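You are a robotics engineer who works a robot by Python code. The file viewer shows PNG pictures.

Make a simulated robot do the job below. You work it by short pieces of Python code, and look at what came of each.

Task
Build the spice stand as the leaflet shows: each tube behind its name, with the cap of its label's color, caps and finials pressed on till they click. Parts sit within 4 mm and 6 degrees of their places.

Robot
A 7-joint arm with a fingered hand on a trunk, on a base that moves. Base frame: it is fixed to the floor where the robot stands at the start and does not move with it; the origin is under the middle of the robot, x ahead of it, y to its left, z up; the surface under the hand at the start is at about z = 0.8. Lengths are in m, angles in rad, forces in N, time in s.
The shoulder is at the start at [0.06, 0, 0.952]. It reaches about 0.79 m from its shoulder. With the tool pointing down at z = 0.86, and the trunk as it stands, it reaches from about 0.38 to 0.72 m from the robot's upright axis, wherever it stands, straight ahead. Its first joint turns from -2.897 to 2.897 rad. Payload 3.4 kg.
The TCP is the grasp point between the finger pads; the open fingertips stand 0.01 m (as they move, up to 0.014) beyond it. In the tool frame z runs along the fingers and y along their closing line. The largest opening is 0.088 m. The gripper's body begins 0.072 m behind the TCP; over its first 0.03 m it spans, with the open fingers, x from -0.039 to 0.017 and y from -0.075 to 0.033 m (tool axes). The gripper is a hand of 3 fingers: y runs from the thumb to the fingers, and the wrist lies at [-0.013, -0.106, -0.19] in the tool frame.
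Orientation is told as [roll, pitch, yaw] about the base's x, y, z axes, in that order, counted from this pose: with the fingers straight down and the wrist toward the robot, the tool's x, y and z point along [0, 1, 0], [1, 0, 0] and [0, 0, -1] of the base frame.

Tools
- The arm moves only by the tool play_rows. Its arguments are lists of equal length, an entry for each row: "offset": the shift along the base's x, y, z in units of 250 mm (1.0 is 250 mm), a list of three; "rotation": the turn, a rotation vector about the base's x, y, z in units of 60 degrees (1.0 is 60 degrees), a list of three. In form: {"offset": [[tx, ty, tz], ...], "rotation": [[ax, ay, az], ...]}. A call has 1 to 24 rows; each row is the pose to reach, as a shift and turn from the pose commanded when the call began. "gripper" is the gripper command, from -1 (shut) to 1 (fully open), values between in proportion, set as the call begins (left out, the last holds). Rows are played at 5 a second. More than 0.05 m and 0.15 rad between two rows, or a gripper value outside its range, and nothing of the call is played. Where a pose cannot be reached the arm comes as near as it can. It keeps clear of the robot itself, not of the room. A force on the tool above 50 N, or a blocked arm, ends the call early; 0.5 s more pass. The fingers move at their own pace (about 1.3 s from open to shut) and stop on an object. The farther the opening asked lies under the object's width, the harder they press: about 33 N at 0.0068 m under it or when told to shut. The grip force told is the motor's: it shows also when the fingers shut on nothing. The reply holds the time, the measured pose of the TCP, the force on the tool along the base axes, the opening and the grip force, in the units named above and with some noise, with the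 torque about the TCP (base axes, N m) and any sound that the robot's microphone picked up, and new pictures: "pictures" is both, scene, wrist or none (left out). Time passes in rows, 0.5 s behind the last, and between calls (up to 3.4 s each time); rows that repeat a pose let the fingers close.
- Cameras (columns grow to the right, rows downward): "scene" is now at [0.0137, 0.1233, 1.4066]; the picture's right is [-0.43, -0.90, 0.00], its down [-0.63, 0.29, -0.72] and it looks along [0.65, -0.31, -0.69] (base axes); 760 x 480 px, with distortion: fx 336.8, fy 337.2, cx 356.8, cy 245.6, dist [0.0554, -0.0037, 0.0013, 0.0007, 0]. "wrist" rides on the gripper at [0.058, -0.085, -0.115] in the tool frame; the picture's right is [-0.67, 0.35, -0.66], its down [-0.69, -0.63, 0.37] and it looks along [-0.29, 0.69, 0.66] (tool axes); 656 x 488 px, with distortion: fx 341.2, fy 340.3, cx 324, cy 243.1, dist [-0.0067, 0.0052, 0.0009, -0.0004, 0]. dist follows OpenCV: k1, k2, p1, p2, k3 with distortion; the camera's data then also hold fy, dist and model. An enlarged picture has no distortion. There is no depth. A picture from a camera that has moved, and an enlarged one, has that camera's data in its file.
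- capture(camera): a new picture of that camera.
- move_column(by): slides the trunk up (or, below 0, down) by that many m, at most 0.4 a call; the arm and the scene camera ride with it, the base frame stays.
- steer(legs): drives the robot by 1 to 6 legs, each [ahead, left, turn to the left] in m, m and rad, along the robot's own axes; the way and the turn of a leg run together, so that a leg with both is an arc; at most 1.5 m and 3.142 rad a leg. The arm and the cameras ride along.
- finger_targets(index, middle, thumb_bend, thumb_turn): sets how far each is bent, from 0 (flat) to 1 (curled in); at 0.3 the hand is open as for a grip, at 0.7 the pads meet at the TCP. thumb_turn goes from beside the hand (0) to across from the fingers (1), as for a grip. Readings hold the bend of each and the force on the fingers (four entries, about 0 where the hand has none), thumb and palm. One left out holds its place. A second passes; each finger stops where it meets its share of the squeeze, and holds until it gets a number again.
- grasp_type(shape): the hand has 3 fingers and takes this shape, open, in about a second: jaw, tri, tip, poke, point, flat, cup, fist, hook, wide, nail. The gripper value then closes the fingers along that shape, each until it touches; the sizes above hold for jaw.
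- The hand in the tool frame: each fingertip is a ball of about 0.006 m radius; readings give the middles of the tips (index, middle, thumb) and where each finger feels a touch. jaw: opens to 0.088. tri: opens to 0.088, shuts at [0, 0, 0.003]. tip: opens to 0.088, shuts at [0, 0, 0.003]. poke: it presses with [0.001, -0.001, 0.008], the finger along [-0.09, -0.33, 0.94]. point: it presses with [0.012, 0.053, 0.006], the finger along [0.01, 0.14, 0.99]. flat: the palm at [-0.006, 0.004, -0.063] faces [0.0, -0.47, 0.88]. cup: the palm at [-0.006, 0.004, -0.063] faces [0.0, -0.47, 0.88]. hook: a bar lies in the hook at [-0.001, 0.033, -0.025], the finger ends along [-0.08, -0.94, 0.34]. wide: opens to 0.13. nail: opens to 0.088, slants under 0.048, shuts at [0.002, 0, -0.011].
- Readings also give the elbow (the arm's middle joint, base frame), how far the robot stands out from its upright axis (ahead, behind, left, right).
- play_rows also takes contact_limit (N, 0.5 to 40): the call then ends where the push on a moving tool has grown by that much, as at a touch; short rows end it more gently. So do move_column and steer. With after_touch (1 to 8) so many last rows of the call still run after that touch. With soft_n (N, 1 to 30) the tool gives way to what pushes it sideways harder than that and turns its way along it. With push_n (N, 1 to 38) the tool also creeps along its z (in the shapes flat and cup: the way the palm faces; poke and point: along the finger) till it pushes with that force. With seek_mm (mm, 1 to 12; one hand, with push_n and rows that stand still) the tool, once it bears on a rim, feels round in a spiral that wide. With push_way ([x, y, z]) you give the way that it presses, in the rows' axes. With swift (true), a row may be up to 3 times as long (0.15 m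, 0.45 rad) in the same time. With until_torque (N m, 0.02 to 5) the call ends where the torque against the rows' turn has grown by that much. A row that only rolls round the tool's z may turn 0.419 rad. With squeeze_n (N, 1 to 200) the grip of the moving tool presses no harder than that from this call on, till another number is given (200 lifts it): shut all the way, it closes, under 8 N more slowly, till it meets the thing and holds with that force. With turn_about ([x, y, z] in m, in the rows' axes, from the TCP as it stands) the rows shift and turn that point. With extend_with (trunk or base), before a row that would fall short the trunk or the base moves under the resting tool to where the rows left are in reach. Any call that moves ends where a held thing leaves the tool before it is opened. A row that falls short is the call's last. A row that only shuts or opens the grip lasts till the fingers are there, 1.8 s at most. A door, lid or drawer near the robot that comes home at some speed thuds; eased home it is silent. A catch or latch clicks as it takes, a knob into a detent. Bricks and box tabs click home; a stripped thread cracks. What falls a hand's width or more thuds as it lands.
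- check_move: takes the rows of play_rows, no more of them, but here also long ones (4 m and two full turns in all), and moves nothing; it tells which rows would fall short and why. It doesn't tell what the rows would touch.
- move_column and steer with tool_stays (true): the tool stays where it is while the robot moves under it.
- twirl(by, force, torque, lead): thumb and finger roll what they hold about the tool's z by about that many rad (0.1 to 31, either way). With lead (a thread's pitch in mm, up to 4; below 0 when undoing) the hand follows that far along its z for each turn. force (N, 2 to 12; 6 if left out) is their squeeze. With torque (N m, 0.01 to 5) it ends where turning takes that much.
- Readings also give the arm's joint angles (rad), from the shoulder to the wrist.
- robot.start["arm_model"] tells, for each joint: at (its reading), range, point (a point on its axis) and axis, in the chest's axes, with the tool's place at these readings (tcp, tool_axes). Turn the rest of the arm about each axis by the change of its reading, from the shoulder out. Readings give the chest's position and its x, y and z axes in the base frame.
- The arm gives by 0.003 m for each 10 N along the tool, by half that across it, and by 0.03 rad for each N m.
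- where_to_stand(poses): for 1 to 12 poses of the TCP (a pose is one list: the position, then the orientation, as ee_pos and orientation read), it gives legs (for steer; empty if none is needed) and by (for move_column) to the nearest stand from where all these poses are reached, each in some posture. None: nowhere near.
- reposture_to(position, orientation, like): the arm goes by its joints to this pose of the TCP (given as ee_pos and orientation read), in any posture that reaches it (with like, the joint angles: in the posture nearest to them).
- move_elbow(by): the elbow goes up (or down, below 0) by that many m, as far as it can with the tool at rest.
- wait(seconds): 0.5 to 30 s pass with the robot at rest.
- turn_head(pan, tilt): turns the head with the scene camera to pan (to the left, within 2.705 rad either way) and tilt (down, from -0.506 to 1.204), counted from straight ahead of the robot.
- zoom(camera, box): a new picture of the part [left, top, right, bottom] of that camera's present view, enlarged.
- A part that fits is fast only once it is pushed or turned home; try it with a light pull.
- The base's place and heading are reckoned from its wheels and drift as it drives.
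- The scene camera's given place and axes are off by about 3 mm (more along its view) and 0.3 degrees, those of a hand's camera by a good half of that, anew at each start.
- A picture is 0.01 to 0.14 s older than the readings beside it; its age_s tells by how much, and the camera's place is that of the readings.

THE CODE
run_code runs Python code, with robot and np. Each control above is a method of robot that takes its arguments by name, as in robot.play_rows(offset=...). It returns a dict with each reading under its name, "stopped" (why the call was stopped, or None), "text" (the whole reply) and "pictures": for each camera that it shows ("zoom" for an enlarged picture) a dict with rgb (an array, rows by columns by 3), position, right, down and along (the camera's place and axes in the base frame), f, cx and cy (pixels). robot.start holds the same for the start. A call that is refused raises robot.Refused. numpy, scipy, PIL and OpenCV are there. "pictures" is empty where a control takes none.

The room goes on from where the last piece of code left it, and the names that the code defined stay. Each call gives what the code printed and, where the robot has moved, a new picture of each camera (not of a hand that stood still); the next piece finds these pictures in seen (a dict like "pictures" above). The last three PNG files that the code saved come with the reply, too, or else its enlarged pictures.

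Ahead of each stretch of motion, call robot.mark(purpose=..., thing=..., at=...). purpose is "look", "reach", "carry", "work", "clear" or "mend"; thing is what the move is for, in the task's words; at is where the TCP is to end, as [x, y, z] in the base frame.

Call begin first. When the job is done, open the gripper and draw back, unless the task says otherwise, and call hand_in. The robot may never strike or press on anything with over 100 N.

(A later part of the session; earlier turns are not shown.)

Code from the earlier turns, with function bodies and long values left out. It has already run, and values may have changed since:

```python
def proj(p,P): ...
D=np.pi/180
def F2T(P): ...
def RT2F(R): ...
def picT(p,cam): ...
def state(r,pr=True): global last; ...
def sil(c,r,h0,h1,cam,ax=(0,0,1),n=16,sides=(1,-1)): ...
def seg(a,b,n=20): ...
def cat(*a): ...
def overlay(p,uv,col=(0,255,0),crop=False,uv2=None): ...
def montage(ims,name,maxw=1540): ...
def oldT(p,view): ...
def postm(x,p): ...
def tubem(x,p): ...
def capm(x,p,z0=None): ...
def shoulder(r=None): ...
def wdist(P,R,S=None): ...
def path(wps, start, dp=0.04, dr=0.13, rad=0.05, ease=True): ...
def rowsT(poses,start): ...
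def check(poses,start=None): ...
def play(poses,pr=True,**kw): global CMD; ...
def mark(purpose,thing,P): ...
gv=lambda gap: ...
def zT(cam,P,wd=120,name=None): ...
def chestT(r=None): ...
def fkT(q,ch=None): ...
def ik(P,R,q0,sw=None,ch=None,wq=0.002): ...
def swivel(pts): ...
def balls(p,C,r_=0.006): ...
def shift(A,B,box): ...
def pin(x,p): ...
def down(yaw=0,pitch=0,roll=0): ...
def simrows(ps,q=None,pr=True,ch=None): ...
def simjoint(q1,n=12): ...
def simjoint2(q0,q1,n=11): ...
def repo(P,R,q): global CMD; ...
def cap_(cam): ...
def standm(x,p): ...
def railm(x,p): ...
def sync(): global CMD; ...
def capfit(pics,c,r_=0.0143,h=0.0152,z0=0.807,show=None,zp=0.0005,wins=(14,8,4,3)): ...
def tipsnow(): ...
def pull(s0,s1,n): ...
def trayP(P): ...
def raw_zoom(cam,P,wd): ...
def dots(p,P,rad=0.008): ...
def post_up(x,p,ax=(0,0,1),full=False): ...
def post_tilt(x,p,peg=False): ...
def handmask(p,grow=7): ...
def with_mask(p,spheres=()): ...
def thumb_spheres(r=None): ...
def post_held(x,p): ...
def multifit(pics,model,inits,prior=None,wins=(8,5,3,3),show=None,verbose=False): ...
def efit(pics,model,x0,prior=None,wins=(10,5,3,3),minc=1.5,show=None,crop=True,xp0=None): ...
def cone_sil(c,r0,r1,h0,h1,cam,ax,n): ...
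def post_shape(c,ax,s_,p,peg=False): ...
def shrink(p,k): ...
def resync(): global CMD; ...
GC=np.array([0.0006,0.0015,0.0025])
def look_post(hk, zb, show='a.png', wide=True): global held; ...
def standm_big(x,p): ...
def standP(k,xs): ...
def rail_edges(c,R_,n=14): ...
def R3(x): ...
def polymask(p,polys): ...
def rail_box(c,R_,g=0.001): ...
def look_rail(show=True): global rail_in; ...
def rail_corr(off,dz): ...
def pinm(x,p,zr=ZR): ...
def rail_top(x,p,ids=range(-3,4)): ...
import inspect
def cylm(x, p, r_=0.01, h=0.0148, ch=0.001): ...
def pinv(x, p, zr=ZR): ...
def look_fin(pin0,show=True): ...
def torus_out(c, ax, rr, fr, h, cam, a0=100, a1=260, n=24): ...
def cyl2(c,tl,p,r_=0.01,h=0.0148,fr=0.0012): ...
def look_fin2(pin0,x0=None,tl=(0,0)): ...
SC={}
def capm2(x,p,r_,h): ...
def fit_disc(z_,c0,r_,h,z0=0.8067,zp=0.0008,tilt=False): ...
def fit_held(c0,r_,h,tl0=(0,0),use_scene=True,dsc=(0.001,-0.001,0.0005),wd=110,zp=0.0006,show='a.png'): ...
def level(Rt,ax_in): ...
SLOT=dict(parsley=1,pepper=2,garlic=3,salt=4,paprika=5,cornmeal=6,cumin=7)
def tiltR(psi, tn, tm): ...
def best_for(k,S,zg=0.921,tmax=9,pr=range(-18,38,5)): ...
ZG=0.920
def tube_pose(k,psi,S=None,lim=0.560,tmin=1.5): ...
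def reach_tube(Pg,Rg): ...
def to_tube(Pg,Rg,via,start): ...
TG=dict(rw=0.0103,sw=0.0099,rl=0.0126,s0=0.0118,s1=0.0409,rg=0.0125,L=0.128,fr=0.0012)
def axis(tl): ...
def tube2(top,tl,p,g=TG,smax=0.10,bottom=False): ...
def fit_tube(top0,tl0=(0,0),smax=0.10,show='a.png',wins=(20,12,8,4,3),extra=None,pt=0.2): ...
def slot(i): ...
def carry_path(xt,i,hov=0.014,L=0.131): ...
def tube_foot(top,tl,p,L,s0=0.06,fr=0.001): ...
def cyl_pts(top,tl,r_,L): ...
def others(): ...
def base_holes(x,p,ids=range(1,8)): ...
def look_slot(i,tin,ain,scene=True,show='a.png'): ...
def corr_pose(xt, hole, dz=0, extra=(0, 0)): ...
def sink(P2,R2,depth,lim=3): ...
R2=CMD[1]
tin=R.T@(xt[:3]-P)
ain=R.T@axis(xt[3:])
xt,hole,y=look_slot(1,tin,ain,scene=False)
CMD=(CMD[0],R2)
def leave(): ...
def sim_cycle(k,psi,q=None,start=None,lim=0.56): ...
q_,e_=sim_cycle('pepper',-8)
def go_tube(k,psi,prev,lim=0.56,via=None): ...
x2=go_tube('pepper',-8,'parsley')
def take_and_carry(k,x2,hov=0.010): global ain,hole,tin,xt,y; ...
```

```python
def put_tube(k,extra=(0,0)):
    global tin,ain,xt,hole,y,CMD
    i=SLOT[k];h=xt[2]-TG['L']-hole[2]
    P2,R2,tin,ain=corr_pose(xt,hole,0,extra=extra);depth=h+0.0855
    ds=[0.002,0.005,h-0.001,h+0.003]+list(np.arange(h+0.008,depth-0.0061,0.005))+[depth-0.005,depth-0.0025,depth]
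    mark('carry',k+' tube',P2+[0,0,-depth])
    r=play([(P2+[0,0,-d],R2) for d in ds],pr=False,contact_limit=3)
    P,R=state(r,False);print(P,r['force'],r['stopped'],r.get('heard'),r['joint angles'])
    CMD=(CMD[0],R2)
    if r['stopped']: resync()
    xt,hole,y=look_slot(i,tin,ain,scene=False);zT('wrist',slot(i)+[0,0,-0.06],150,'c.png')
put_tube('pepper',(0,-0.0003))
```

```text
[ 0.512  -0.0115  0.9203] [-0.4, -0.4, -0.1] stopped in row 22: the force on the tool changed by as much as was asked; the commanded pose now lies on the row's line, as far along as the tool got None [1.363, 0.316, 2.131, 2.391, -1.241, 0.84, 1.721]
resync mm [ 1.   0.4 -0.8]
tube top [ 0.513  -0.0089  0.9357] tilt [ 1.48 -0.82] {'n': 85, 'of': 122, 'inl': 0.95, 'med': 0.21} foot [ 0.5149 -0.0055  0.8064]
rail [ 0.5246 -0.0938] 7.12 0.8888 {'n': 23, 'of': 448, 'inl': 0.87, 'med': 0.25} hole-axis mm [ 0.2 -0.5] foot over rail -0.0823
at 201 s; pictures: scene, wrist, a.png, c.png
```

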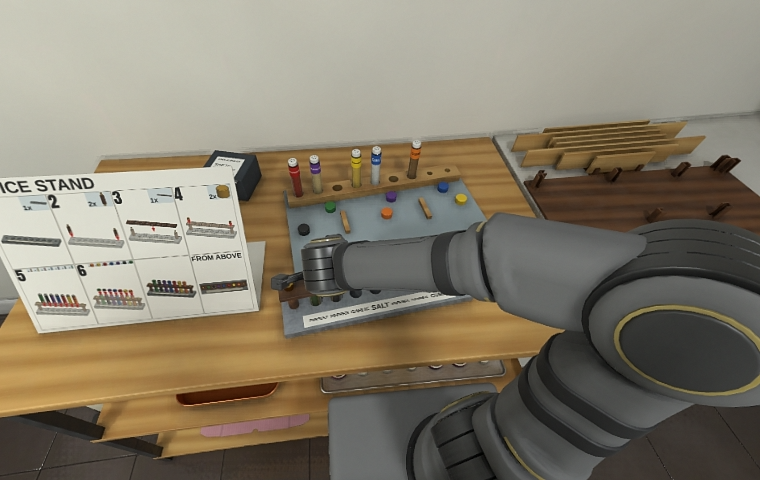

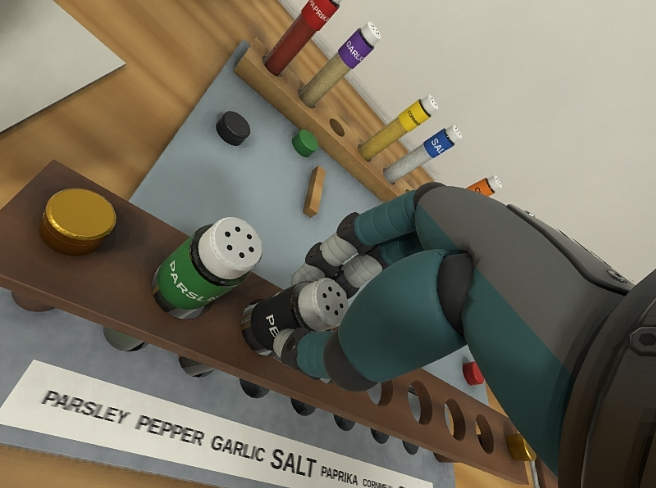

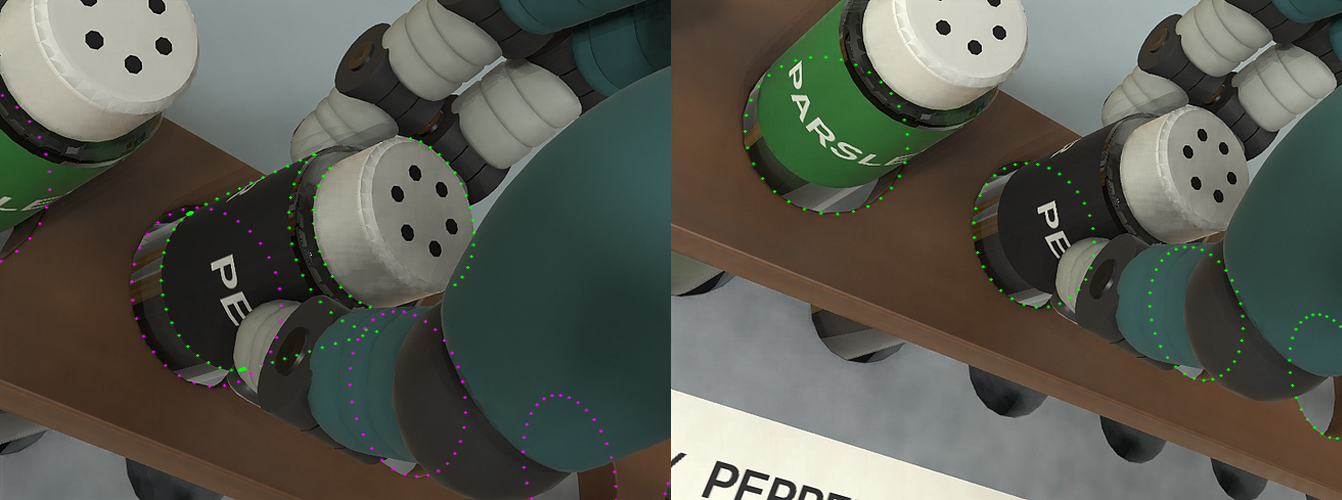

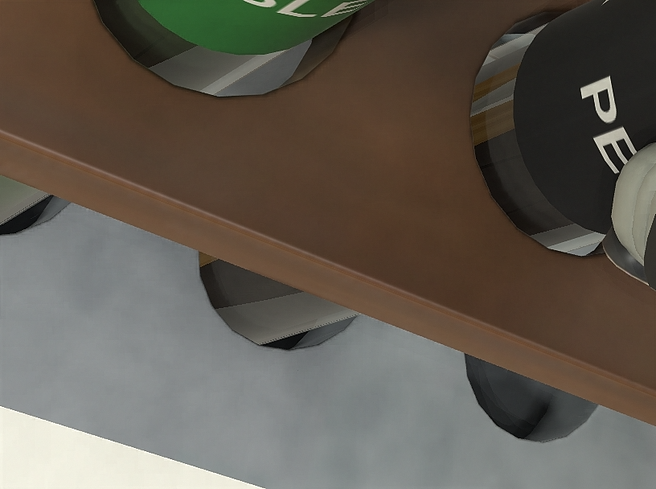

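```python
placed=[1,2]
for psi in (-30,-20):
    Pg,Rg=tube_pose('salt',psi);lv=leave()
    ps=lv+to_tube(Pg,Rg,[(lv[-1][0]+[0.035,0,0.014],lv[-1][1])],lv[-1]);qs=simrows(ps)
    sim_cycle('salt',psi)
```

```text
salt psi -30 tilt 6.0 far 0.559 near 0.258
[ 0.513 -0.011  0.92 ] [ 1.36  0.31  2.12  2.39 -1.24  0.83  1.72] elb [ 0.234 -0.224  1.26 ] sw -16 err 0.0
[ 0.513 -0.011  0.922] [ 1.36  0.32  2.13  2.39 -1.24  0.83  1.72] elb [ 0.234 -0.226  1.259] sw -16 err 0.0
[ 0.513 -0.011  0.934] [ 1.37  0.36  2.15  2.37 -1.23  0.89  1.68] elb [ 0.235 -0.237  1.257] sw -19 err 0.0
[ 0.513 -0.011  0.952] [ 1.38  0.41  2.19  2.34 -1.2   0.95  1.62] elb [ 0.236 -0.249  1.253] sw -21 err 0.0
[ 0.545 -0.013  0.963] [ 1.33  0.34  2.06  2.23 -1.15  0.89  1.51] elb [ 0.239 -0.233  1.257] sw -19 err 0.0
[ 0.581 -0.024  0.966] [ 1.2   0.24  1.82  2.12 -1.07  0.8   1.43] elb [ 0.243 -0.207  1.261] sw -14 err 0.0
[ 0.615 -0.038  0.965] [ 0.91  0.34  1.51  2.02 -1.18  0.86  1.46] elb [ 0.275 -0.219  1.251] sw -21 err 0.0001
[ 0.649 -0.051  0.965] [ 0.75  0.45  1.35  1.9  -1.26  0.92  1.46] elb [ 0.304 -0.228  1.237] sw -27 err 0.0
[ 0.684 -0.065  0.965] [ 0.65  0.55  1.24  1.77 -1.32  0.97  1.45] elb [ 0.329 -0.233  1.222] sw -32 err 0.0
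[ 0.718 -0.078  0.964] [ 0.56  0.65  1.16  1.62 -1.37  1.01  1.41] elb [ 0.353 -0.233  1.205] sw -36 err 0.0
[ 0.752 -0.091  0.964] [ 0.48  0.75  1.1   1.45 -1.4   1.05  1.37] elb [ 0.375 -0.23   1.186] sw -39 err 0.0
[ 0.786 -0.105  0.964] [ 0.39  0.86  1.05  1.25 -1.42  1.09  1.31] elb [ 0.397 -0.221  1.164] sw -43 err 0.0
[ 0.82  -0.118  0.963] [ 0.28  0.98  1.01  0.99 -1.44  1.13  1.22] elb [ 0.418 -0.205  1.137] sw -46 err 0.0
[ 0.838 -0.129  0.959] [ 0.23  1.05  0.99  0.83 -1.44  1.13  1.13] elb [ 0.429 -0.196  1.119] sw -48 err 0.0
[ 0.849 -0.135  0.952] [ 0.19  1.1   0.99  0.73 -1.44  1.12  1.08] elb [ 0.435 -0.189  1.107] sw -50 err 0.0
[ 0.85  -0.136  0.94 ] [ 0.2   1.12  0.98  0.75 -1.45  1.1   1.1 ] elb [ 0.436 -0.191  1.103] sw -50 err 0.0
[ 0.85  -0.136  0.929] [ 0.21  1.13  0.97  0.78 -1.46  1.08  1.12] elb [ 0.437 -0.193  1.101] sw -49 err 0.0
[ 0.85  -0.136  0.922] [ 0.21  1.13  0.96  0.79 -1.47  1.07  1.14] elb [ 0.437 -0.195  1.099] sw -49 err 0.0
salt psi -30 tilt 6.0 far 0.559 near 0.258
[ 0.85  -0.136  0.922] [ 0.21  1.13  0.97  0.79 -1.47  1.07  1.14] elb [ 0.437 -0.195  1.099] sw -49 err 0.0
[ 0.521 -0.094  0.995] [ 1.52  0.62  2.28  2.32 -1.25  1.3   1.77] elb [ 0.226 -0.302  1.231] sw -33 err 0.0
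[ 0.521 -0.094  0.97 ] [ 1.51  0.59  2.23  2.38 -1.28  1.23  1.83] elb [ 0.228 -0.296  1.234] sw -31 err 0.0
[ 0.521 -0.094  0.945] [ 1.49  0.54  2.16  2.42 -1.32  1.15  1.9 ] elb [ 0.231 -0.285  1.239] sw -28 err 0.0
[ 0.521 -0.094  0.92 ] [ 1.46  0.47  2.09  2.46 -1.36  1.06  1.98] elb [ 0.234 -0.269  1.246] sw -25 err 0.0
salt psi -20 tilt 3.5 far 0.56 near 0.254
[ 0.513 -0.011  0.92 ] [ 1.36  0.31  2.12  2.39 -1.24  0.83  1.72] elb [ 0.234 -0.224  1.26 ] sw -16 err 0.0
[ 0.513 -0.011  0.922] [ 1.36  0.32  2.13  2.39 -1.24  0.83  1.72] elb [ 0.234 -0.226  1.259] sw -16 err 0.0
[ 0.513 -0.011  0.934] [ 1.37  0.36  2.15  2.37 -1.23  0.89  1.68] elb [ 0.235 -0.237  1.257] sw -19 err 0.0
[ 0.513 -0.011  0.952] [ 1.38  0.41  2.19  2.34 -1.2   0.95  1.62] elb [ 0.236 -0.249  1.253] sw -21 err 0.0
[ 0.545 -0.013  0.963] [ 1.33  0.34  2.07  2.23 -1.15  0.89  1.51] elb [ 0.239 -0.233  1.257] sw -19 err 0.0
[ 0.581 -0.025  0.966] [ 1.2   0.26  1.82  2.12 -1.09  0.81  1.42] elb [ 0.246 -0.214  1.26 ] sw -16 err 0.0
[ 0.615 -0.039  0.965] [ 0.95  0.35  1.54  2.02 -1.17  0.84  1.4 ] elb [ 0.274 -0.223  1.25 ] sw -22 err 0.0
[ 0.649 -0.053  0.965] [ 0.8   0.46  1.38  1.91 -1.24  0.89  1.37] elb [ 0.301 -0.234  1.237] sw -28 err 0.0
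[ 0.682 -0.067  0.965] [ 0.71  0.56  1.28  1.78 -1.29  0.93  1.33] elb [ 0.326 -0.241  1.221] sw -33 err 0.0
[ 0.716 -0.082  0.964] [ 0.62  0.66  1.2   1.63 -1.33  0.96  1.27] elb [ 0.349 -0.243  1.204] sw -37 err 0.0
[ 0.75  -0.096  0.964] [ 0.54  0.76  1.14  1.46 -1.35  0.99  1.2 ] elb [ 0.371 -0.242  1.185] sw -41 err 0.0
[ 0.784 -0.11   0.964] [ 0.46  0.86  1.1   1.26 -1.37  1.03  1.11] elb [ 0.393 -0.235  1.164] sw -45 err 0.0
[ 0.818 -0.124  0.963] [ 0.36  0.98  1.07  1.01 -1.37  1.06  1.  ] elb [ 0.415 -0.221  1.138] sw -49 err 0.0
[ 0.837 -0.131  0.959] [ 0.29  1.06  1.05  0.84 -1.38  1.08  0.9 ] elb [ 0.427 -0.208  1.118] sw -51 err 0.0
[ 0.849 -0.135  0.952] [ 0.24  1.12  1.05  0.72 -1.38  1.08  0.84] elb [ 0.435 -0.198  1.105] sw -53 err 0.0
[ 0.85  -0.136  0.94 ] [ 0.24  1.13  1.04  0.73 -1.39  1.06  0.86] elb [ 0.436 -0.2    1.101] sw -53 err 0.0
[ 0.85  -0.136  0.929] [ 0.25  1.14  1.03  0.76 -1.4   1.03  0.89] elb [ 0.437 -0.203  1.099] sw -52 err 0.0
[ 0.85  -0.136  0.922] [ 0.26  1.15  1.02  0.78 -1.41  1.02  0.9 ] elb [ 0.437 -0.204  1.097] sw -52 err 0.0
salt psi -20 tilt 3.5 far 0.56 near 0.254
[ 0.85  -0.136  0.922] [ 0.26  1.15  1.02  0.78 -1.41  1.02  0.9 ] elb [ 0.437 -0.205  1.097] sw -52 err 0.0
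[ 0.521 -0.094  0.995] [ 1.57  0.68  2.29  2.33 -1.23  1.21  1.55] elb [ 0.218 -0.316  1.223] sw -36 err 0.0
[ 0.521 -0.094  0.97 ] [ 1.57  0.65  2.24  2.39 -1.28  1.14  1.62] elb [ 0.22  -0.31   1.227] sw -34 err 0.0
[ 0.521 -0.094  0.945] [ 1.55  0.6   2.18  2.44 -1.33  1.07  1.69] elb [ 0.223 -0.301  1.232] sw -32 err 0.0
[ 0.521 -0.094  0.92 ] [ 1.53  0.54  2.11  2.48 -1.38  0.98  1.77] elb [ 0.227 -0.288  1.238] sw -29 err 0.0
at 201 s; pictures: none, as the robot has not moved
```

```python
def go_tube(k,psi,prev,lim=0.56,via=None,up=0.028):
    Pg,Rg=tube_pose(k,psi,lim=lim);lv=leave()
    ps=to_tube(Pg,Rg,[(lv[-1][0]+[0.05,0,up],lv[-1][1])]+(via or []),lv[-1])
    qs=np.array(simrows(lv+ps,pr=False));print('min q2',qs[:,1].min().round(2),'max dq',np.abs(np.diff(qs,axis=0)).max().round(2),'end',qs[-1].round(2))
    t=check(lv+ps)
    if 'every row is in reach' not in t: return None
    mark('clear',prev+' tube',lv[-1][0]);r=play(lv,pr=False,gripper=gv(0.042));print('left',r['force'],r['stopped'],r.get('heard'),r['finger_gap'])
    if r['stopped']: return None
    mark('reach',k+' tube',Pg);r=play(ps)
    x2,_=fit_tube(np.r_[SC[k],0.9375],pt=0.01);P,R=state(last,False)
    print('grip point in tool - GC mm',((R.T@(x2[:3]-[0,0,0.0185]-P)-GC)*1000).round(1));return x2
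x2=go_tube('salt',-26,'pepper')
```

```text
salt psi -26 tilt 5.0 far 0.559 near 0.256
min q2 0.28 max dq 0.31 end [ 0.23  1.13  0.99  0.79 -1.45  1.05  1.05]
check: every row is in reach
left [0.2, -0.4, -0.5] None None 0.0424
t 207.2 TCP [ 0.8515 -0.1371  0.9217] rpy [  1.9  -4.6 -26.3] F [1.2, -0.6, 1.2] M [-0.04, 0.04, 0.01] gap 0.0424 grip 0.0 stopped None
  q [0.202, 1.087, 0.859, 0.805, -1.332, 1.005, 1.047] elbow [ 0.435 -0.193  1.106] chest [ 0.1344 -0.1721  1.0041] hd -0.11
   {"joints allow a turn about the tool's z of": [0.175, -1.047]}
  off cmd mm [ 1.1 -1.2 -0.7] deg [-0.29 -0.02 -0.22]
tube top [ 0.8548 -0.1353  0.9373] tilt [-0.09 -0.12] {'n': 119, 'of': 122, 'inl': 0.97, 'med': 0.16} top in tool [ 0.0036  0.0034 -0.0153]
grip point in tool - GC mm [2.4 0.4 0.6]
at 207 s; pictures: scene, wrist, a.png
```

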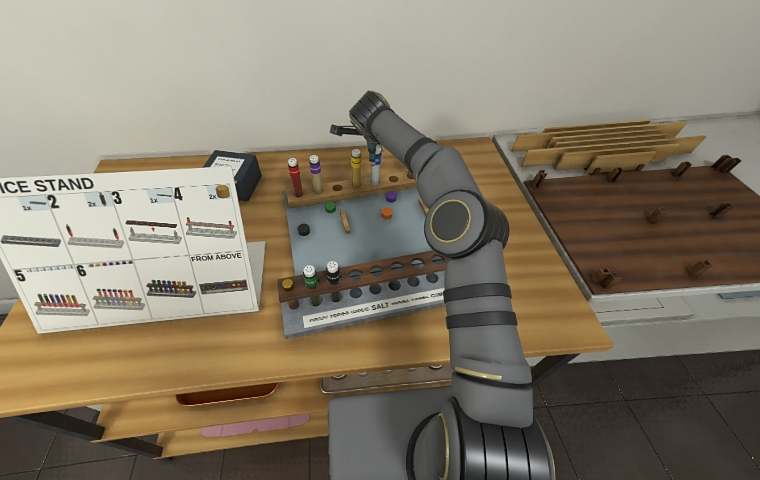

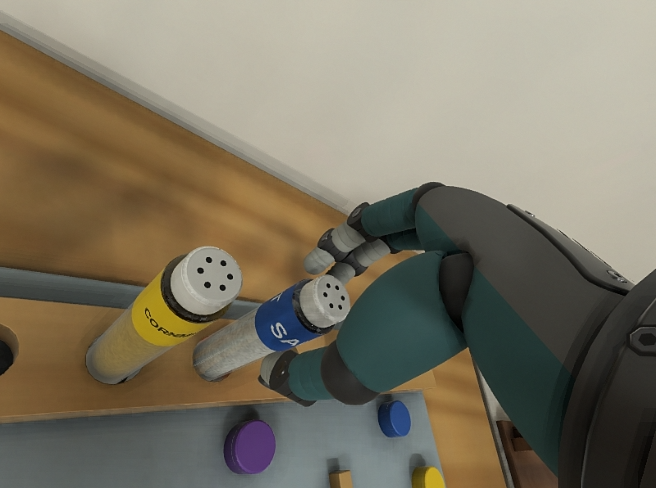

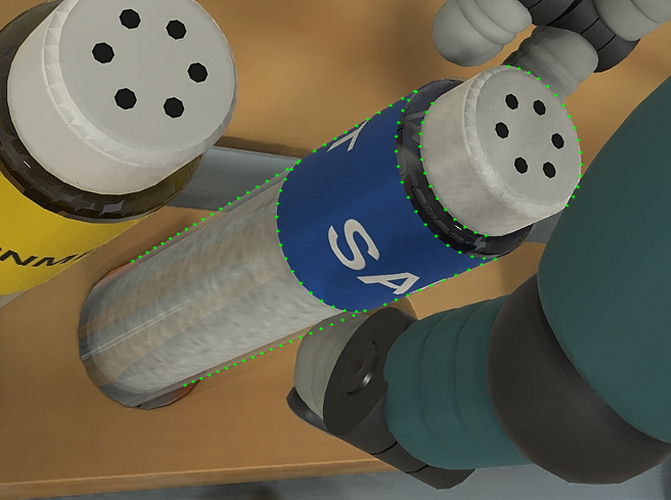

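```python
Ps=[];Rs=[]
for _ in range(12):
    t=robot.check_move(offset=[[0,0,0]],rotation=[[0,0,0]])
    if _==0: print([k for k in t])
    k=[k for k in t if k.startswith('fingertips')][0];Ps.append(np.array([F2T(p) for p in t[k]]))
print(np.std(Ps,0))
P,R=state(last,False);Pt=(np.mean(Ps,0)-np.array(last['fingertips'])@R.T).mean(0);print(P,Pt,CMD[0])
cs=[cap_('wrist')['position'] for _ in range(4)];print(np.std(cs,0),R.T@(cs[0]-Pt),R.T@(cs[0]-P))
print(R.T@(x2[:3]-[0,0,0.0185]-Pt)-GC)
```

```text
['stopped', 'text', 'every row is in reach', 'fingertips at the last pose, as now bent (base frame)', 'pictures']
[[0. 0. 0.]
 [0. 0. 0.]
 [0. 0. 0.]]
[ 0.8515 -0.1371  0.9217] [ 0.8502 -0.136   0.9223] [ 0.8504 -0.136   0.9224]
[0. 0. 0.] [ 0.0612 -0.0804 -0.1133] [ 0.0617 -0.0819 -0.114 ]
[0.0019 0.002  0.0014]
at 207 s; pictures: scene, wrist
```

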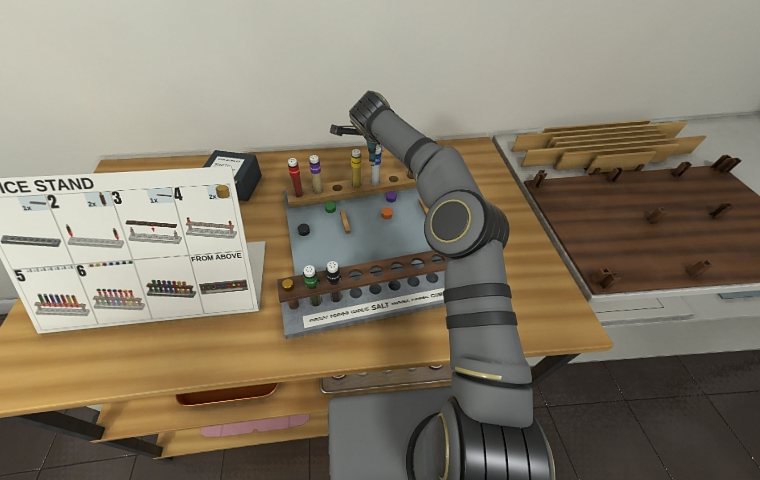

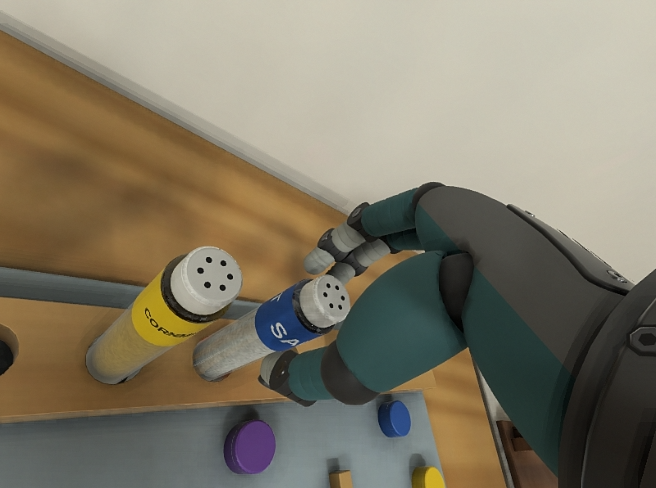

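```python
CT=np.array([0.0614,-0.0811,-0.1136]);CTs=[]
def truepose():
    P,R=state(last,False);c=cap_('wrist')['position'];CTs.append(R.T@(c-P));return c-R@CT,R
def take_and_carry(k,x2,hov=0.010,carry=True):
    global tin,ain,xt,hole,y
    i=SLOT[k];P,R=truepose();d=R.T@(x2[:3]-[0,0,0.0185]-P)-GC;d[2]=0;print('centring mm',(d*1000).round(1))
    dw=R@d;dw[2]=0;P1=CMD[0]+(0.85*dw if np.linalg.norm(dw)>0.0012 else 0)
    mark('reach',k+' tube',P1)
    r=play([(P1,CMD[1])]*(2 if np.linalg.norm(dw)>0.0012 else 1),pr=False,gripper=-1,squeeze_n=15);print('grip',r['finger_gap'],r['finger_force'],r['finger forces'],r['force'],r['t'])
    xt,_=fit_tube(x2[:3],show=None if carry else 'a.png')
    if not(0.012<r['finger_gap']<0.024) or np.abs(xt[3:]).max()>3*D or r['finger_force']<5 or not carry: return False
    ps,tin,ain=carry_path(xt,i,hov=hov,L=TG['L'])
    qs=simrows(ps,pr=False);print('end q',qs[-1].round(2),'max dq',np.abs(np.diff(qs,axis=0)).max().round(2),'near',wdist(ps[-1][0]-[0,0,0.095],ps[-1][1]))
    if 'every row is in reach' not in check(ps): return False
    mark('carry',k+' tube',np.r_[slot(i)[:2],0.919]);r=play(ps)
    xt,hole,y=look_slot(i,tin,ain,scene=False);return True
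print(take_and_carry('salt',x2))
```

```text
centring mm [2.1 1.2 0. ]
grip 0.0224 0.0 [0.1, 0.7, 0.0, 0.1, 0.6, 0.1] [-0.5, 0.0, 0.1] 208.2
tube top [ 0.8542 -0.1373  0.9365] tilt [-1.9  -1.56] {'n': 84, 'of': 122, 'inl': 0.9, 'med': 0.25} top in tool [-0.0013  0.0044 -0.0158]
False
at 208 s; pictures: scene, wrist, 737_zoom.png
```

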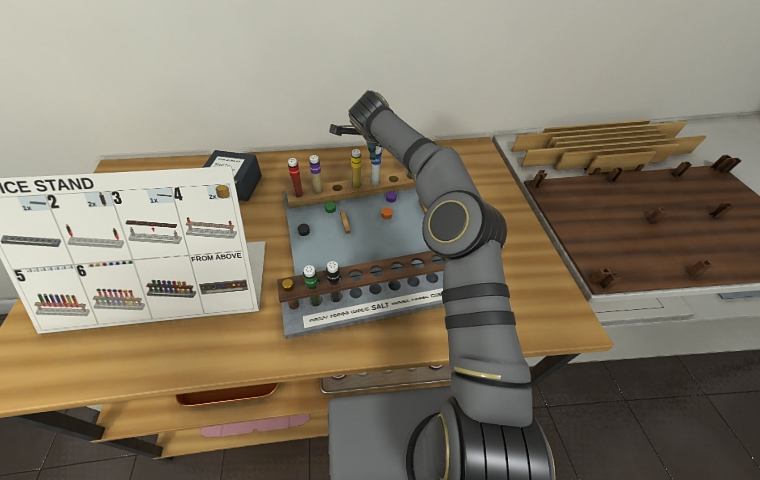

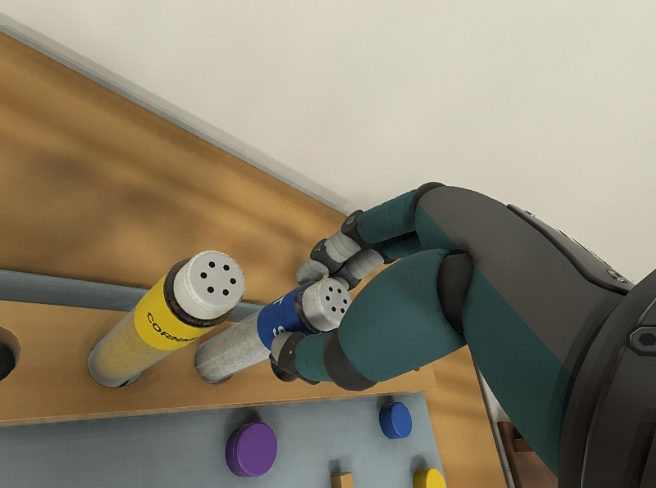

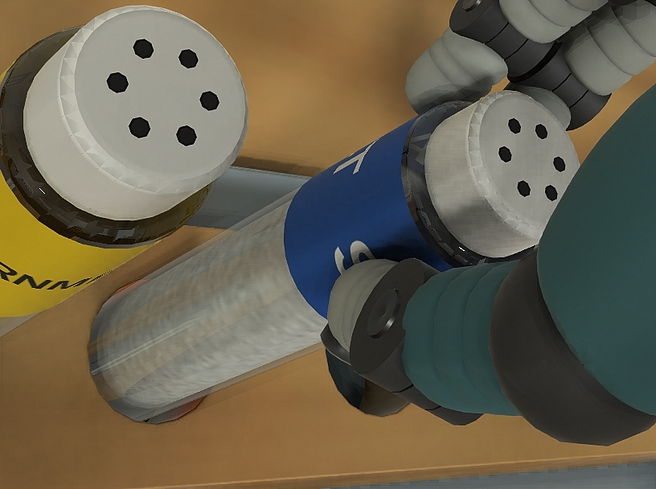

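```python
r=play([CMD],pr=False,gripper=-1,squeeze_n=15);print('grip',r['finger_gap'],r['finger_force'],r['finger forces'],r['force'],r['t'])
xt,_=fit_tube(x2[:3])
```

```text
grip 0.0184 10.4 [4.2, 5.4, 0.0, 0.1, 9.9, 0.0] [-1.1, -0.1, 0.1] 209.1
tube top [ 0.8551 -0.1375  0.9364] tilt [-1.56 -1.29] {'n': 84, 'of': 122, 'inl': 0.92, 'med': 0.24} top in tool [-0.0012  0.0053 -0.0156]
at 209 s; pictures: scene, wrist, a.png
```

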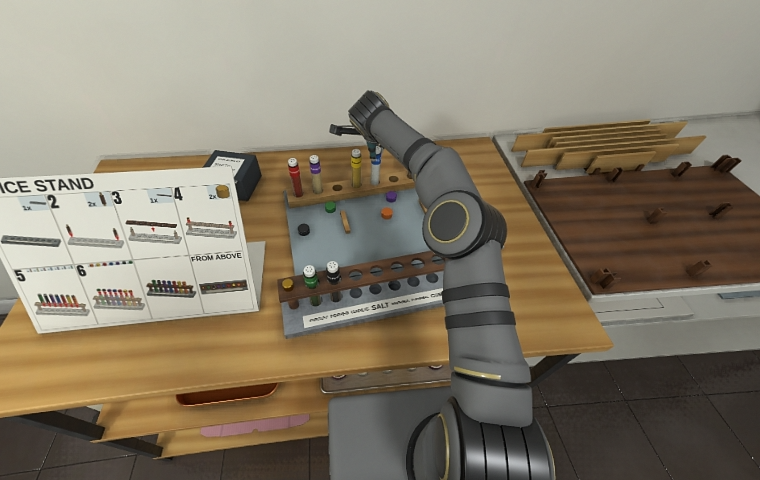

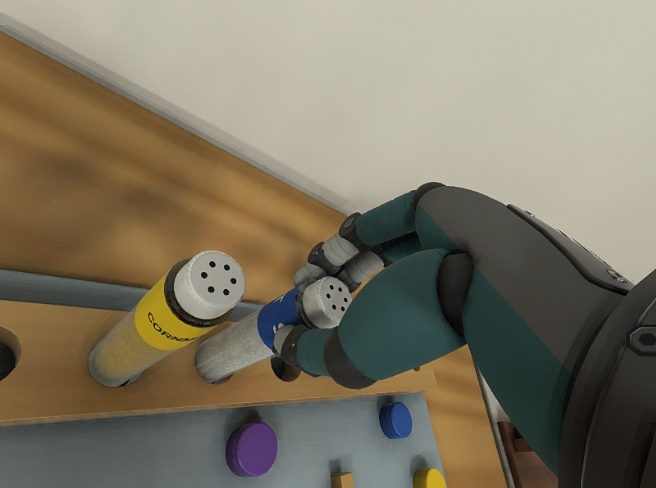

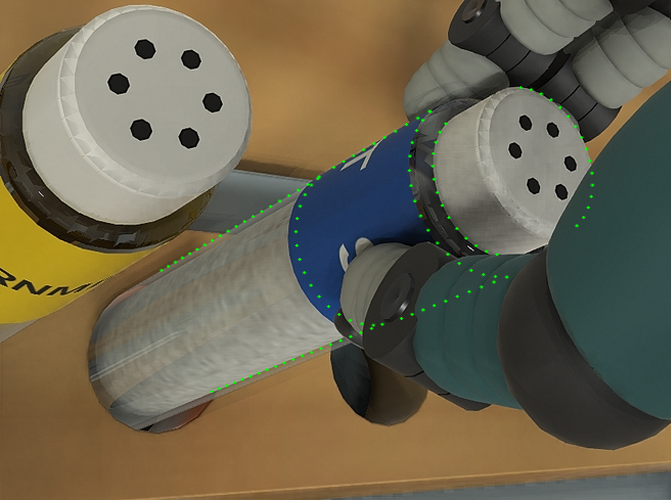

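```python
def tube_ms(zp_,top0,tl0,smax,pt=0.2):
    best=[]
    for d,wins in (([0,0,0],(8,5,4,3)),([0,0,0],(20,12,8,4,3)),([0.0015,0,0],(12,8,4,3)),([-0.0015,0,0],(12,8,4,3)),([0,0.0015,0],(12,8,4,3)),([0,-0.0015,0],(12,8,4,3))):
        x2,inf=efit([zp_],lambda x,p:tube2(x[:3],x[3:5],p,smax=smax),np.r_[np.array(top0)+d,tl0],prior=[1,1,0.003,pt,pt],wins=wins);best.append((inf['n']*inf['inl']-inf['med'],x2,inf))
    best.sort(key=lambda a:-a[0]);return best[0][1:]
def fit_tube(top0,tl0=(0,0),smax=0.10,show='a.png',extra=None,pt=0.2):
    c=np.array(top0)-axis(tl0)*0.045
    zp_=with_mask(zT('wrist',c,210),thumb_spheres())
    x2,inf=tube_ms(zp_,top0,tl0,smax,pt)
    if show: montage([overlay(zp_,proj(zp_,tube2(x2[:3],x2[3:],zp_,smax=smax)[0]))],show)
    P,R=truepose();print('tube top',x2[:3],'tilt',(x2[3:]/D).round(2),inf,'top in tool',R.T@(x2[:3]-P));return x2,zp_
src=inspect.getsource(look_slot).replace("x,inf=efit([zp_],lambda x,p:tube2(x[:3],x[3:5],p,smax=smax),np.r_[top0,tl0],prior=[1,1,0.003,0.2,0.2],wins=(20,12,8,4,3))","x,inf=tube_ms(zp_,top0,tl0,smax)").replace("P,R=state(last,False);a=R@ain","P,R=truepose();a=R@ain")
exec(src);look_slot_src=src
exec(inspect.getsource(carry_path).replace("P,R=state(last,False)","P,R=truepose()"))
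exec(inspect.getsource(corr_pose).replace("P,R=state(last,False)","P,R=truepose()"))
xt,_=fit_tube(x2[:3]);print(np.mean(CTs,0))
```

```text
tube top [ 0.8543 -0.1365  0.9378] tilt [0.34 0.26] {'n': 91, 'of': 122, 'inl': 0.96, 'med': 0.12} top in tool [ 0.0018  0.004  -0.015 ]
[ 0.0603 -0.0814 -0.1148]
at 209 s; pictures: a.png
```

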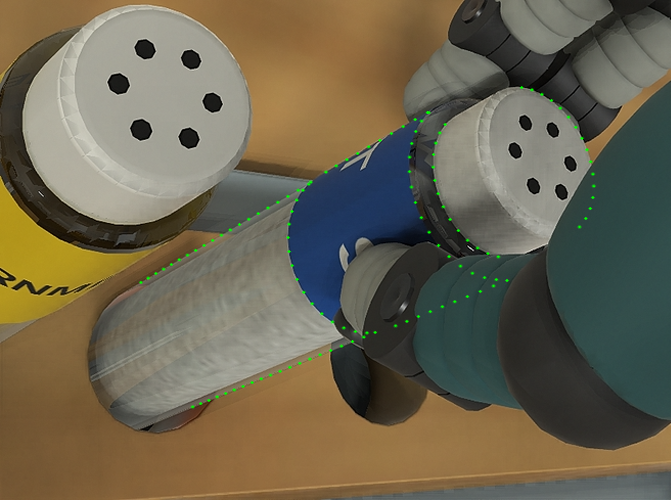

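```python
def carry(k,hov=0.010):
    global tin,ain,xt,hole,y
    i=SLOT[k];ps,tin,ain=carry_path(xt,i,hov=hov,L=TG['L'])
    qs=simrows(ps,pr=False);print('end q',qs[-1].round(2),'max dq',np.abs(np.diff(qs,axis=0)).max().round(2),'near',wdist(ps[-1][0]-[0,0,0.095],ps[-1][1]))
    if 'every row is in reach' not in check(ps+[(ps[-1][0]-[0,0,0.095],ps[-1][1])]): return False
    mark('carry',k+' tube',np.r_[slot(i)[:2],0.919]);r=play(ps)
    xt,hole,y=look_slot(i,tin,ain,scene=False);return True
print(carry('salt'))
```

```text
end q [ 0.37 -0.55  0.68  2.28 -0.21  0.74  0.91] max dq 0.29 near 0.2552391870613983
check: every row is in reach
t 213.3 TCP [ 0.5189 -0.0953  1.014 ] rpy [  1.8  -4.9 -26. ] F [-0.2, -0.5, 0.3] M [0.0, 0.02, 0.01] gap 0.018 grip 10.7 stopped None
  q [0.447, -0.574, 0.717, 2.288, -0.131, 0.726, 0.833] elbow [ 0.099 -0.099  1.237] chest [ 0.1337 -0.1698  1.006 ] hd -0.11
   {'touch': [[0.005, 0.0098, 0.0028], [-0.0043, 0.0114, 0.0036], [-0.0002, -0.0121, 0.004]], "joints allow a turn about the tool's z of": [0.0, -3.491]}
  off cmd mm [-0.9 -1.4  0.2] deg [0.09 0.13 0.06]
tube top [ 0.5218 -0.0961  1.0307] tilt [ 0.13 -2.31] {'n': 167, 'of': 194, 'inl': 0.92, 'med': 0.23} foot [ 0.527  -0.0958  0.9015]
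rail [ 0.5253 -0.0951] 6.78 0.8903 {'n': 109, 'of': 448, 'inl': 0.89, 'med': 0.38} hole-axis mm [-2.2  0.6] foot over rail 0.0111
True
at 213 s; pictures: scene, wrist, a.png
```

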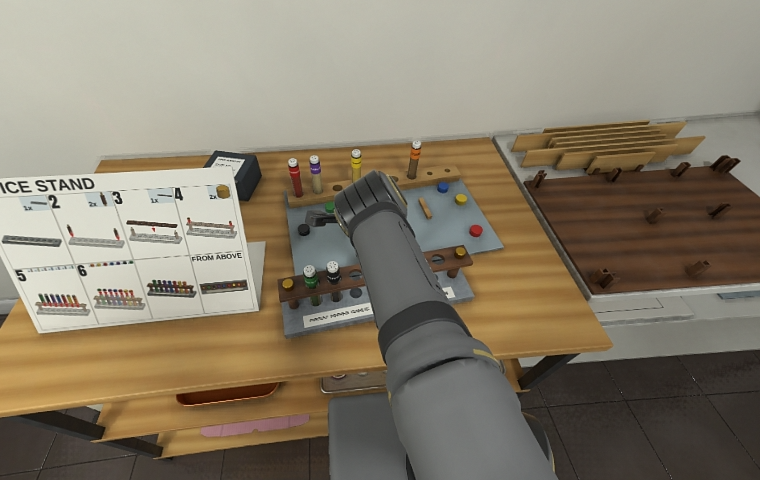

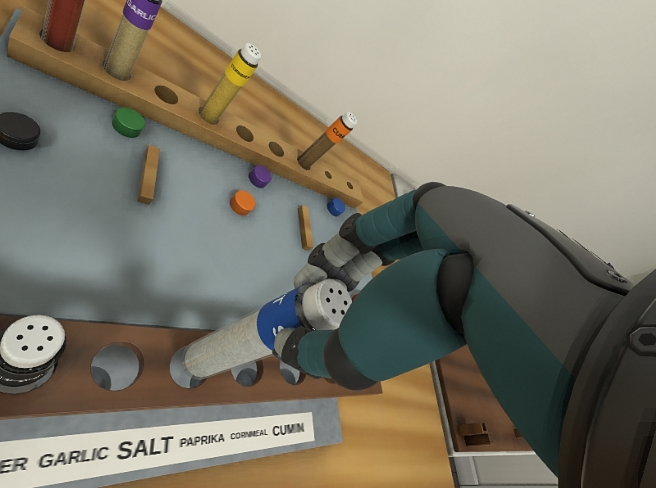

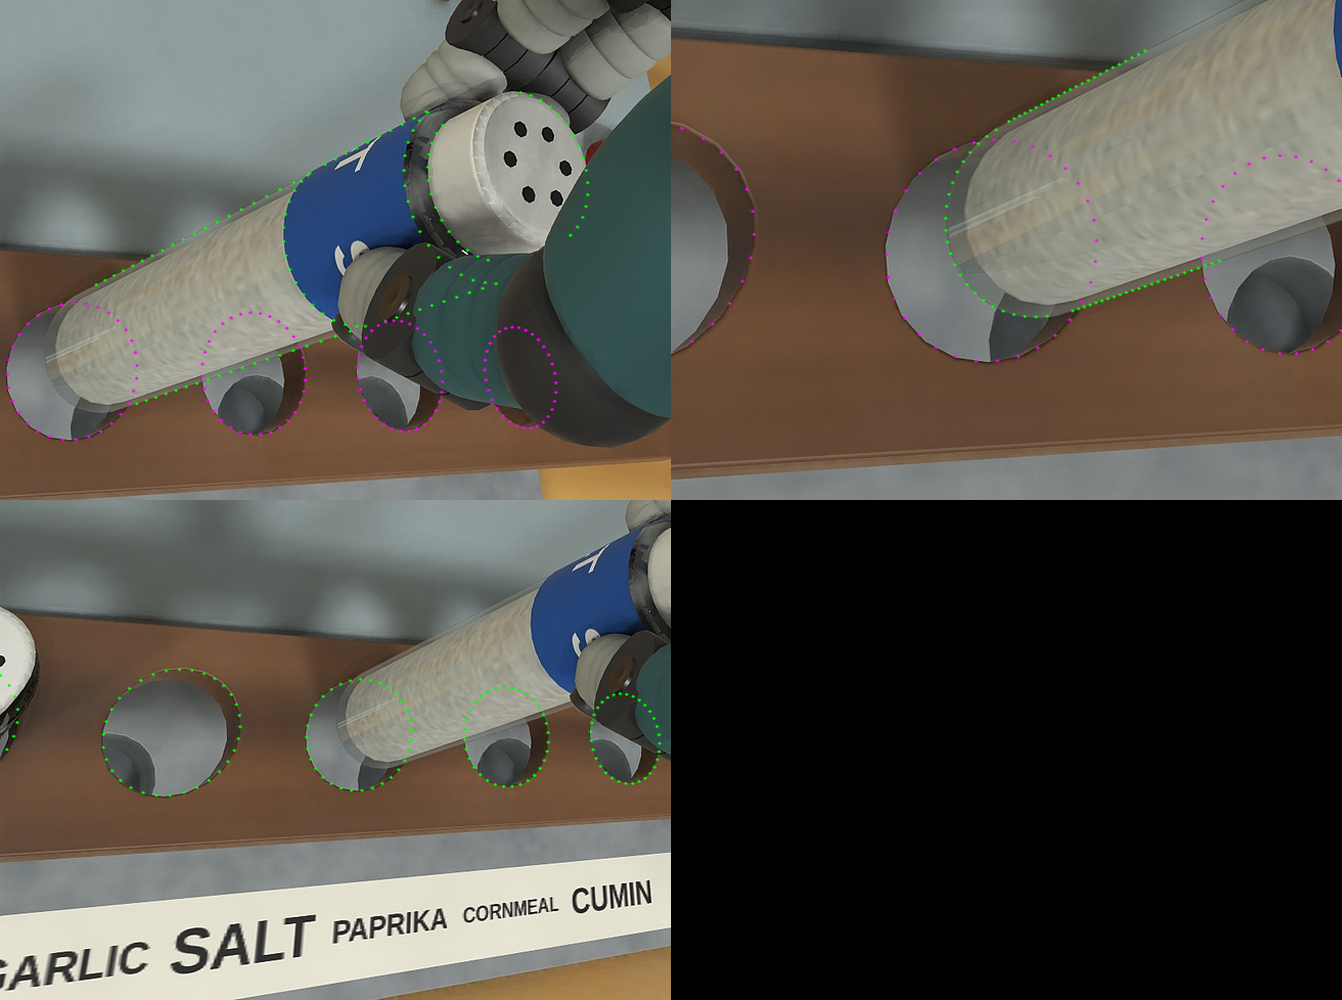

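```python
def approach(k):
    global tin,ain,xt,hole,y
    i=SLOT[k];h=xt[2]-TG['L']*axis(xt[3:])[2]-hole[2]
    P2,R2,tin,ain=corr_pose(xt,hole,-(h-0.003))
    ps=path([(P2,R2)],CMD,dp=0.006,dr=0.03)
    simrows([(P2-[0,0,d],R2) for d in (0,0.03,0.06,0.088)])
    if 'every row is in reach' not in check(ps+[(P2-[0,0,d],R2) for d in (0.03,0.06,0.088)]): return
    mark('carry',k+' tube',np.r_[slot(i)[:2],0.919]);r=play(ps)
    xt,hole,y=look_slot(i,tin,ain,scene=False)
approach('salt')
```

```text
[ 0.523 -0.093  1.006] [ 0.47 -0.53  0.76  2.27 -0.15  0.74  0.85] elb [ 0.108 -0.099  1.244] sw 25 err 0.0
[ 0.523 -0.093  0.976] [ 0.52 -0.51  0.83  2.34 -0.17  0.65  0.91] elb [ 0.114 -0.095  1.245] sw 25 err 0.0
[ 0.523 -0.093  0.946] [ 0.59 -0.48  0.94  2.4  -0.21  0.55  0.99] elb [ 0.124 -0.09   1.246] sw 25 err 0.0
[ 0.523 -0.093  0.918] [ 0.71 -0.46  1.08  2.44 -0.24  0.46  1.07] elb [ 0.136 -0.081  1.246] sw 25 err 0.0
check: every row is in reach
t 214.5 TCP [ 0.5221 -0.0939  1.0057] rpy [  0.5  -3.  -25.9] F [0.0, -0.5, -0.3] M [0.02, 0.04, -0.01] gap 0.018 grip 10.9 stopped None
  q [0.475, -0.527, 0.754, 2.265, -0.148, 0.74, 0.843] elbow [ 0.109 -0.101  1.241] chest [ 0.1337 -0.1698  1.006 ] hd -0.11
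   {'touch': [[0.0054, 0.0112, 0.0027], [-0.0052, 0.0107, 0.0021], [-0.0001, -0.0117, 0.0029]], "joints allow a turn about the tool's z of": [0.0, -3.491]}
  off cmd mm [-0.6 -0.9 -0. ] deg [-0.11  0.02  0.03]
tube top [ 0.5236 -0.0945  1.0213] tilt [-0.22 -0.23] {'n': 167, 'of': 194, 'inl': 0.93, 'med': 0.2} foot [ 0.5241 -0.095   0.892 ]
rail [ 0.5236 -0.0947] 6.85 0.8895 {'n': 102, 'of': 448, 'inl': 0.89, 'med': 0.34} hole-axis mm [-0.5  0.3] foot over rail 0.0025
at 214 s; pictures: scene, wrist, a.png
```

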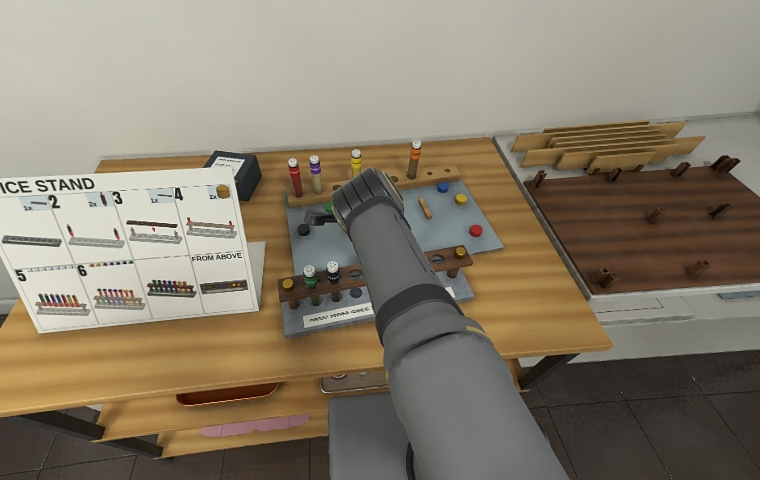

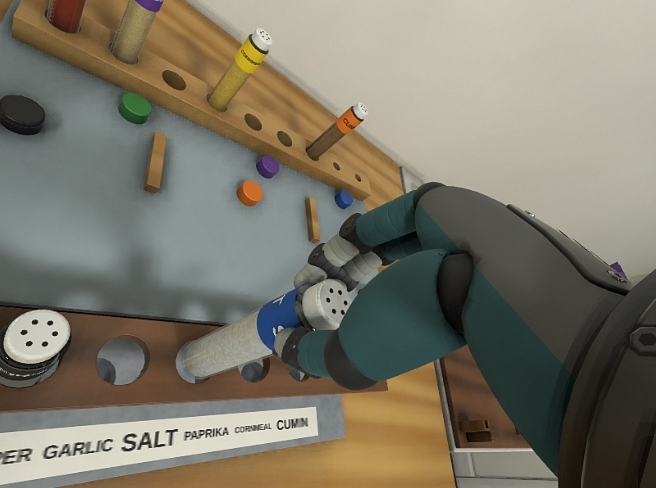

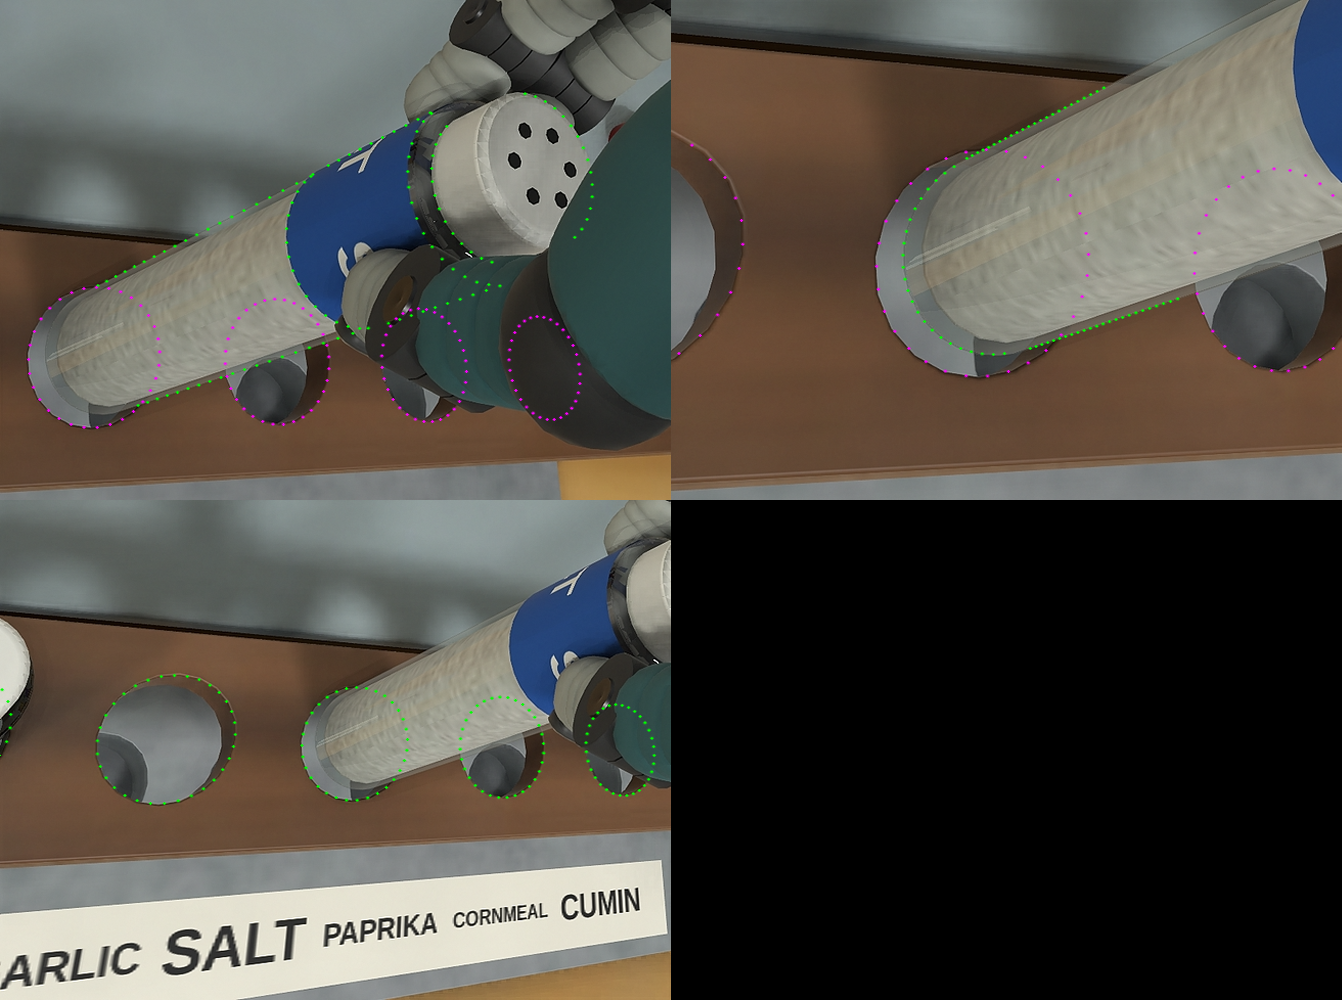

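```python
def put_tube(k,extra=(0,0)):
    global tin,ain,xt,hole,y,CMD
    i=SLOT[k];h=xt[2]-TG['L']-hole[2]
    P2,R2,tin,ain=corr_pose(xt,hole,0,extra=extra);depth=h+0.0855
    ds=([0.002,0.005] if h>0.007 else [])+[h-0.001,h+0.003]+list(np.arange(h+0.008,depth-0.0061,0.005))+[depth-0.005,depth-0.0025,depth]
    mark('carry',k+' tube',P2+[0,0,-depth])
    r=play([(P2+[0,0,-d],R2) for d in ds],pr=False,contact_limit=3)
    P,R=state(r,False);print(P,r['force'],r['stopped'],r.get('heard'),r['joint angles'])
    CMD=(CMD[0],R2)
    if r['stopped']: resync()
    xt,hole,y=look_slot(i,tin,ain,scene=False);zT('wrist',slot(i)+[0,0,-0.06],150,'c.png')
put_tube('salt')
```

```text
[ 0.5236 -0.0938  0.9201] [-0.7, -0.1, 1.3] stopped in row 20: the force on the tool changed by as much as was asked; the commanded pose now lies on the row's line, as far along as the tool got None [0.695, -0.45, 1.059, 2.435, -0.264, 0.464, 1.08]
resync mm [-1.1  0.3 -0.8]
tube top [ 0.5246 -0.0946  0.9355] tilt [-0.09 -0.39] {'n': 76, 'of': 122, 'inl': 0.96, 'med': 0.24} foot [ 0.5255 -0.0948  0.8062]
rail [ 0.5235 -0.0949] 6.85 0.89 {'n': 46, 'of': 448, 'inl': 0.91, 'med': 0.41} hole-axis mm [-1.4 -0.3] foot over rail -0.0838
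at 219 s; pictures: scene, wrist, a.png, c.png
```

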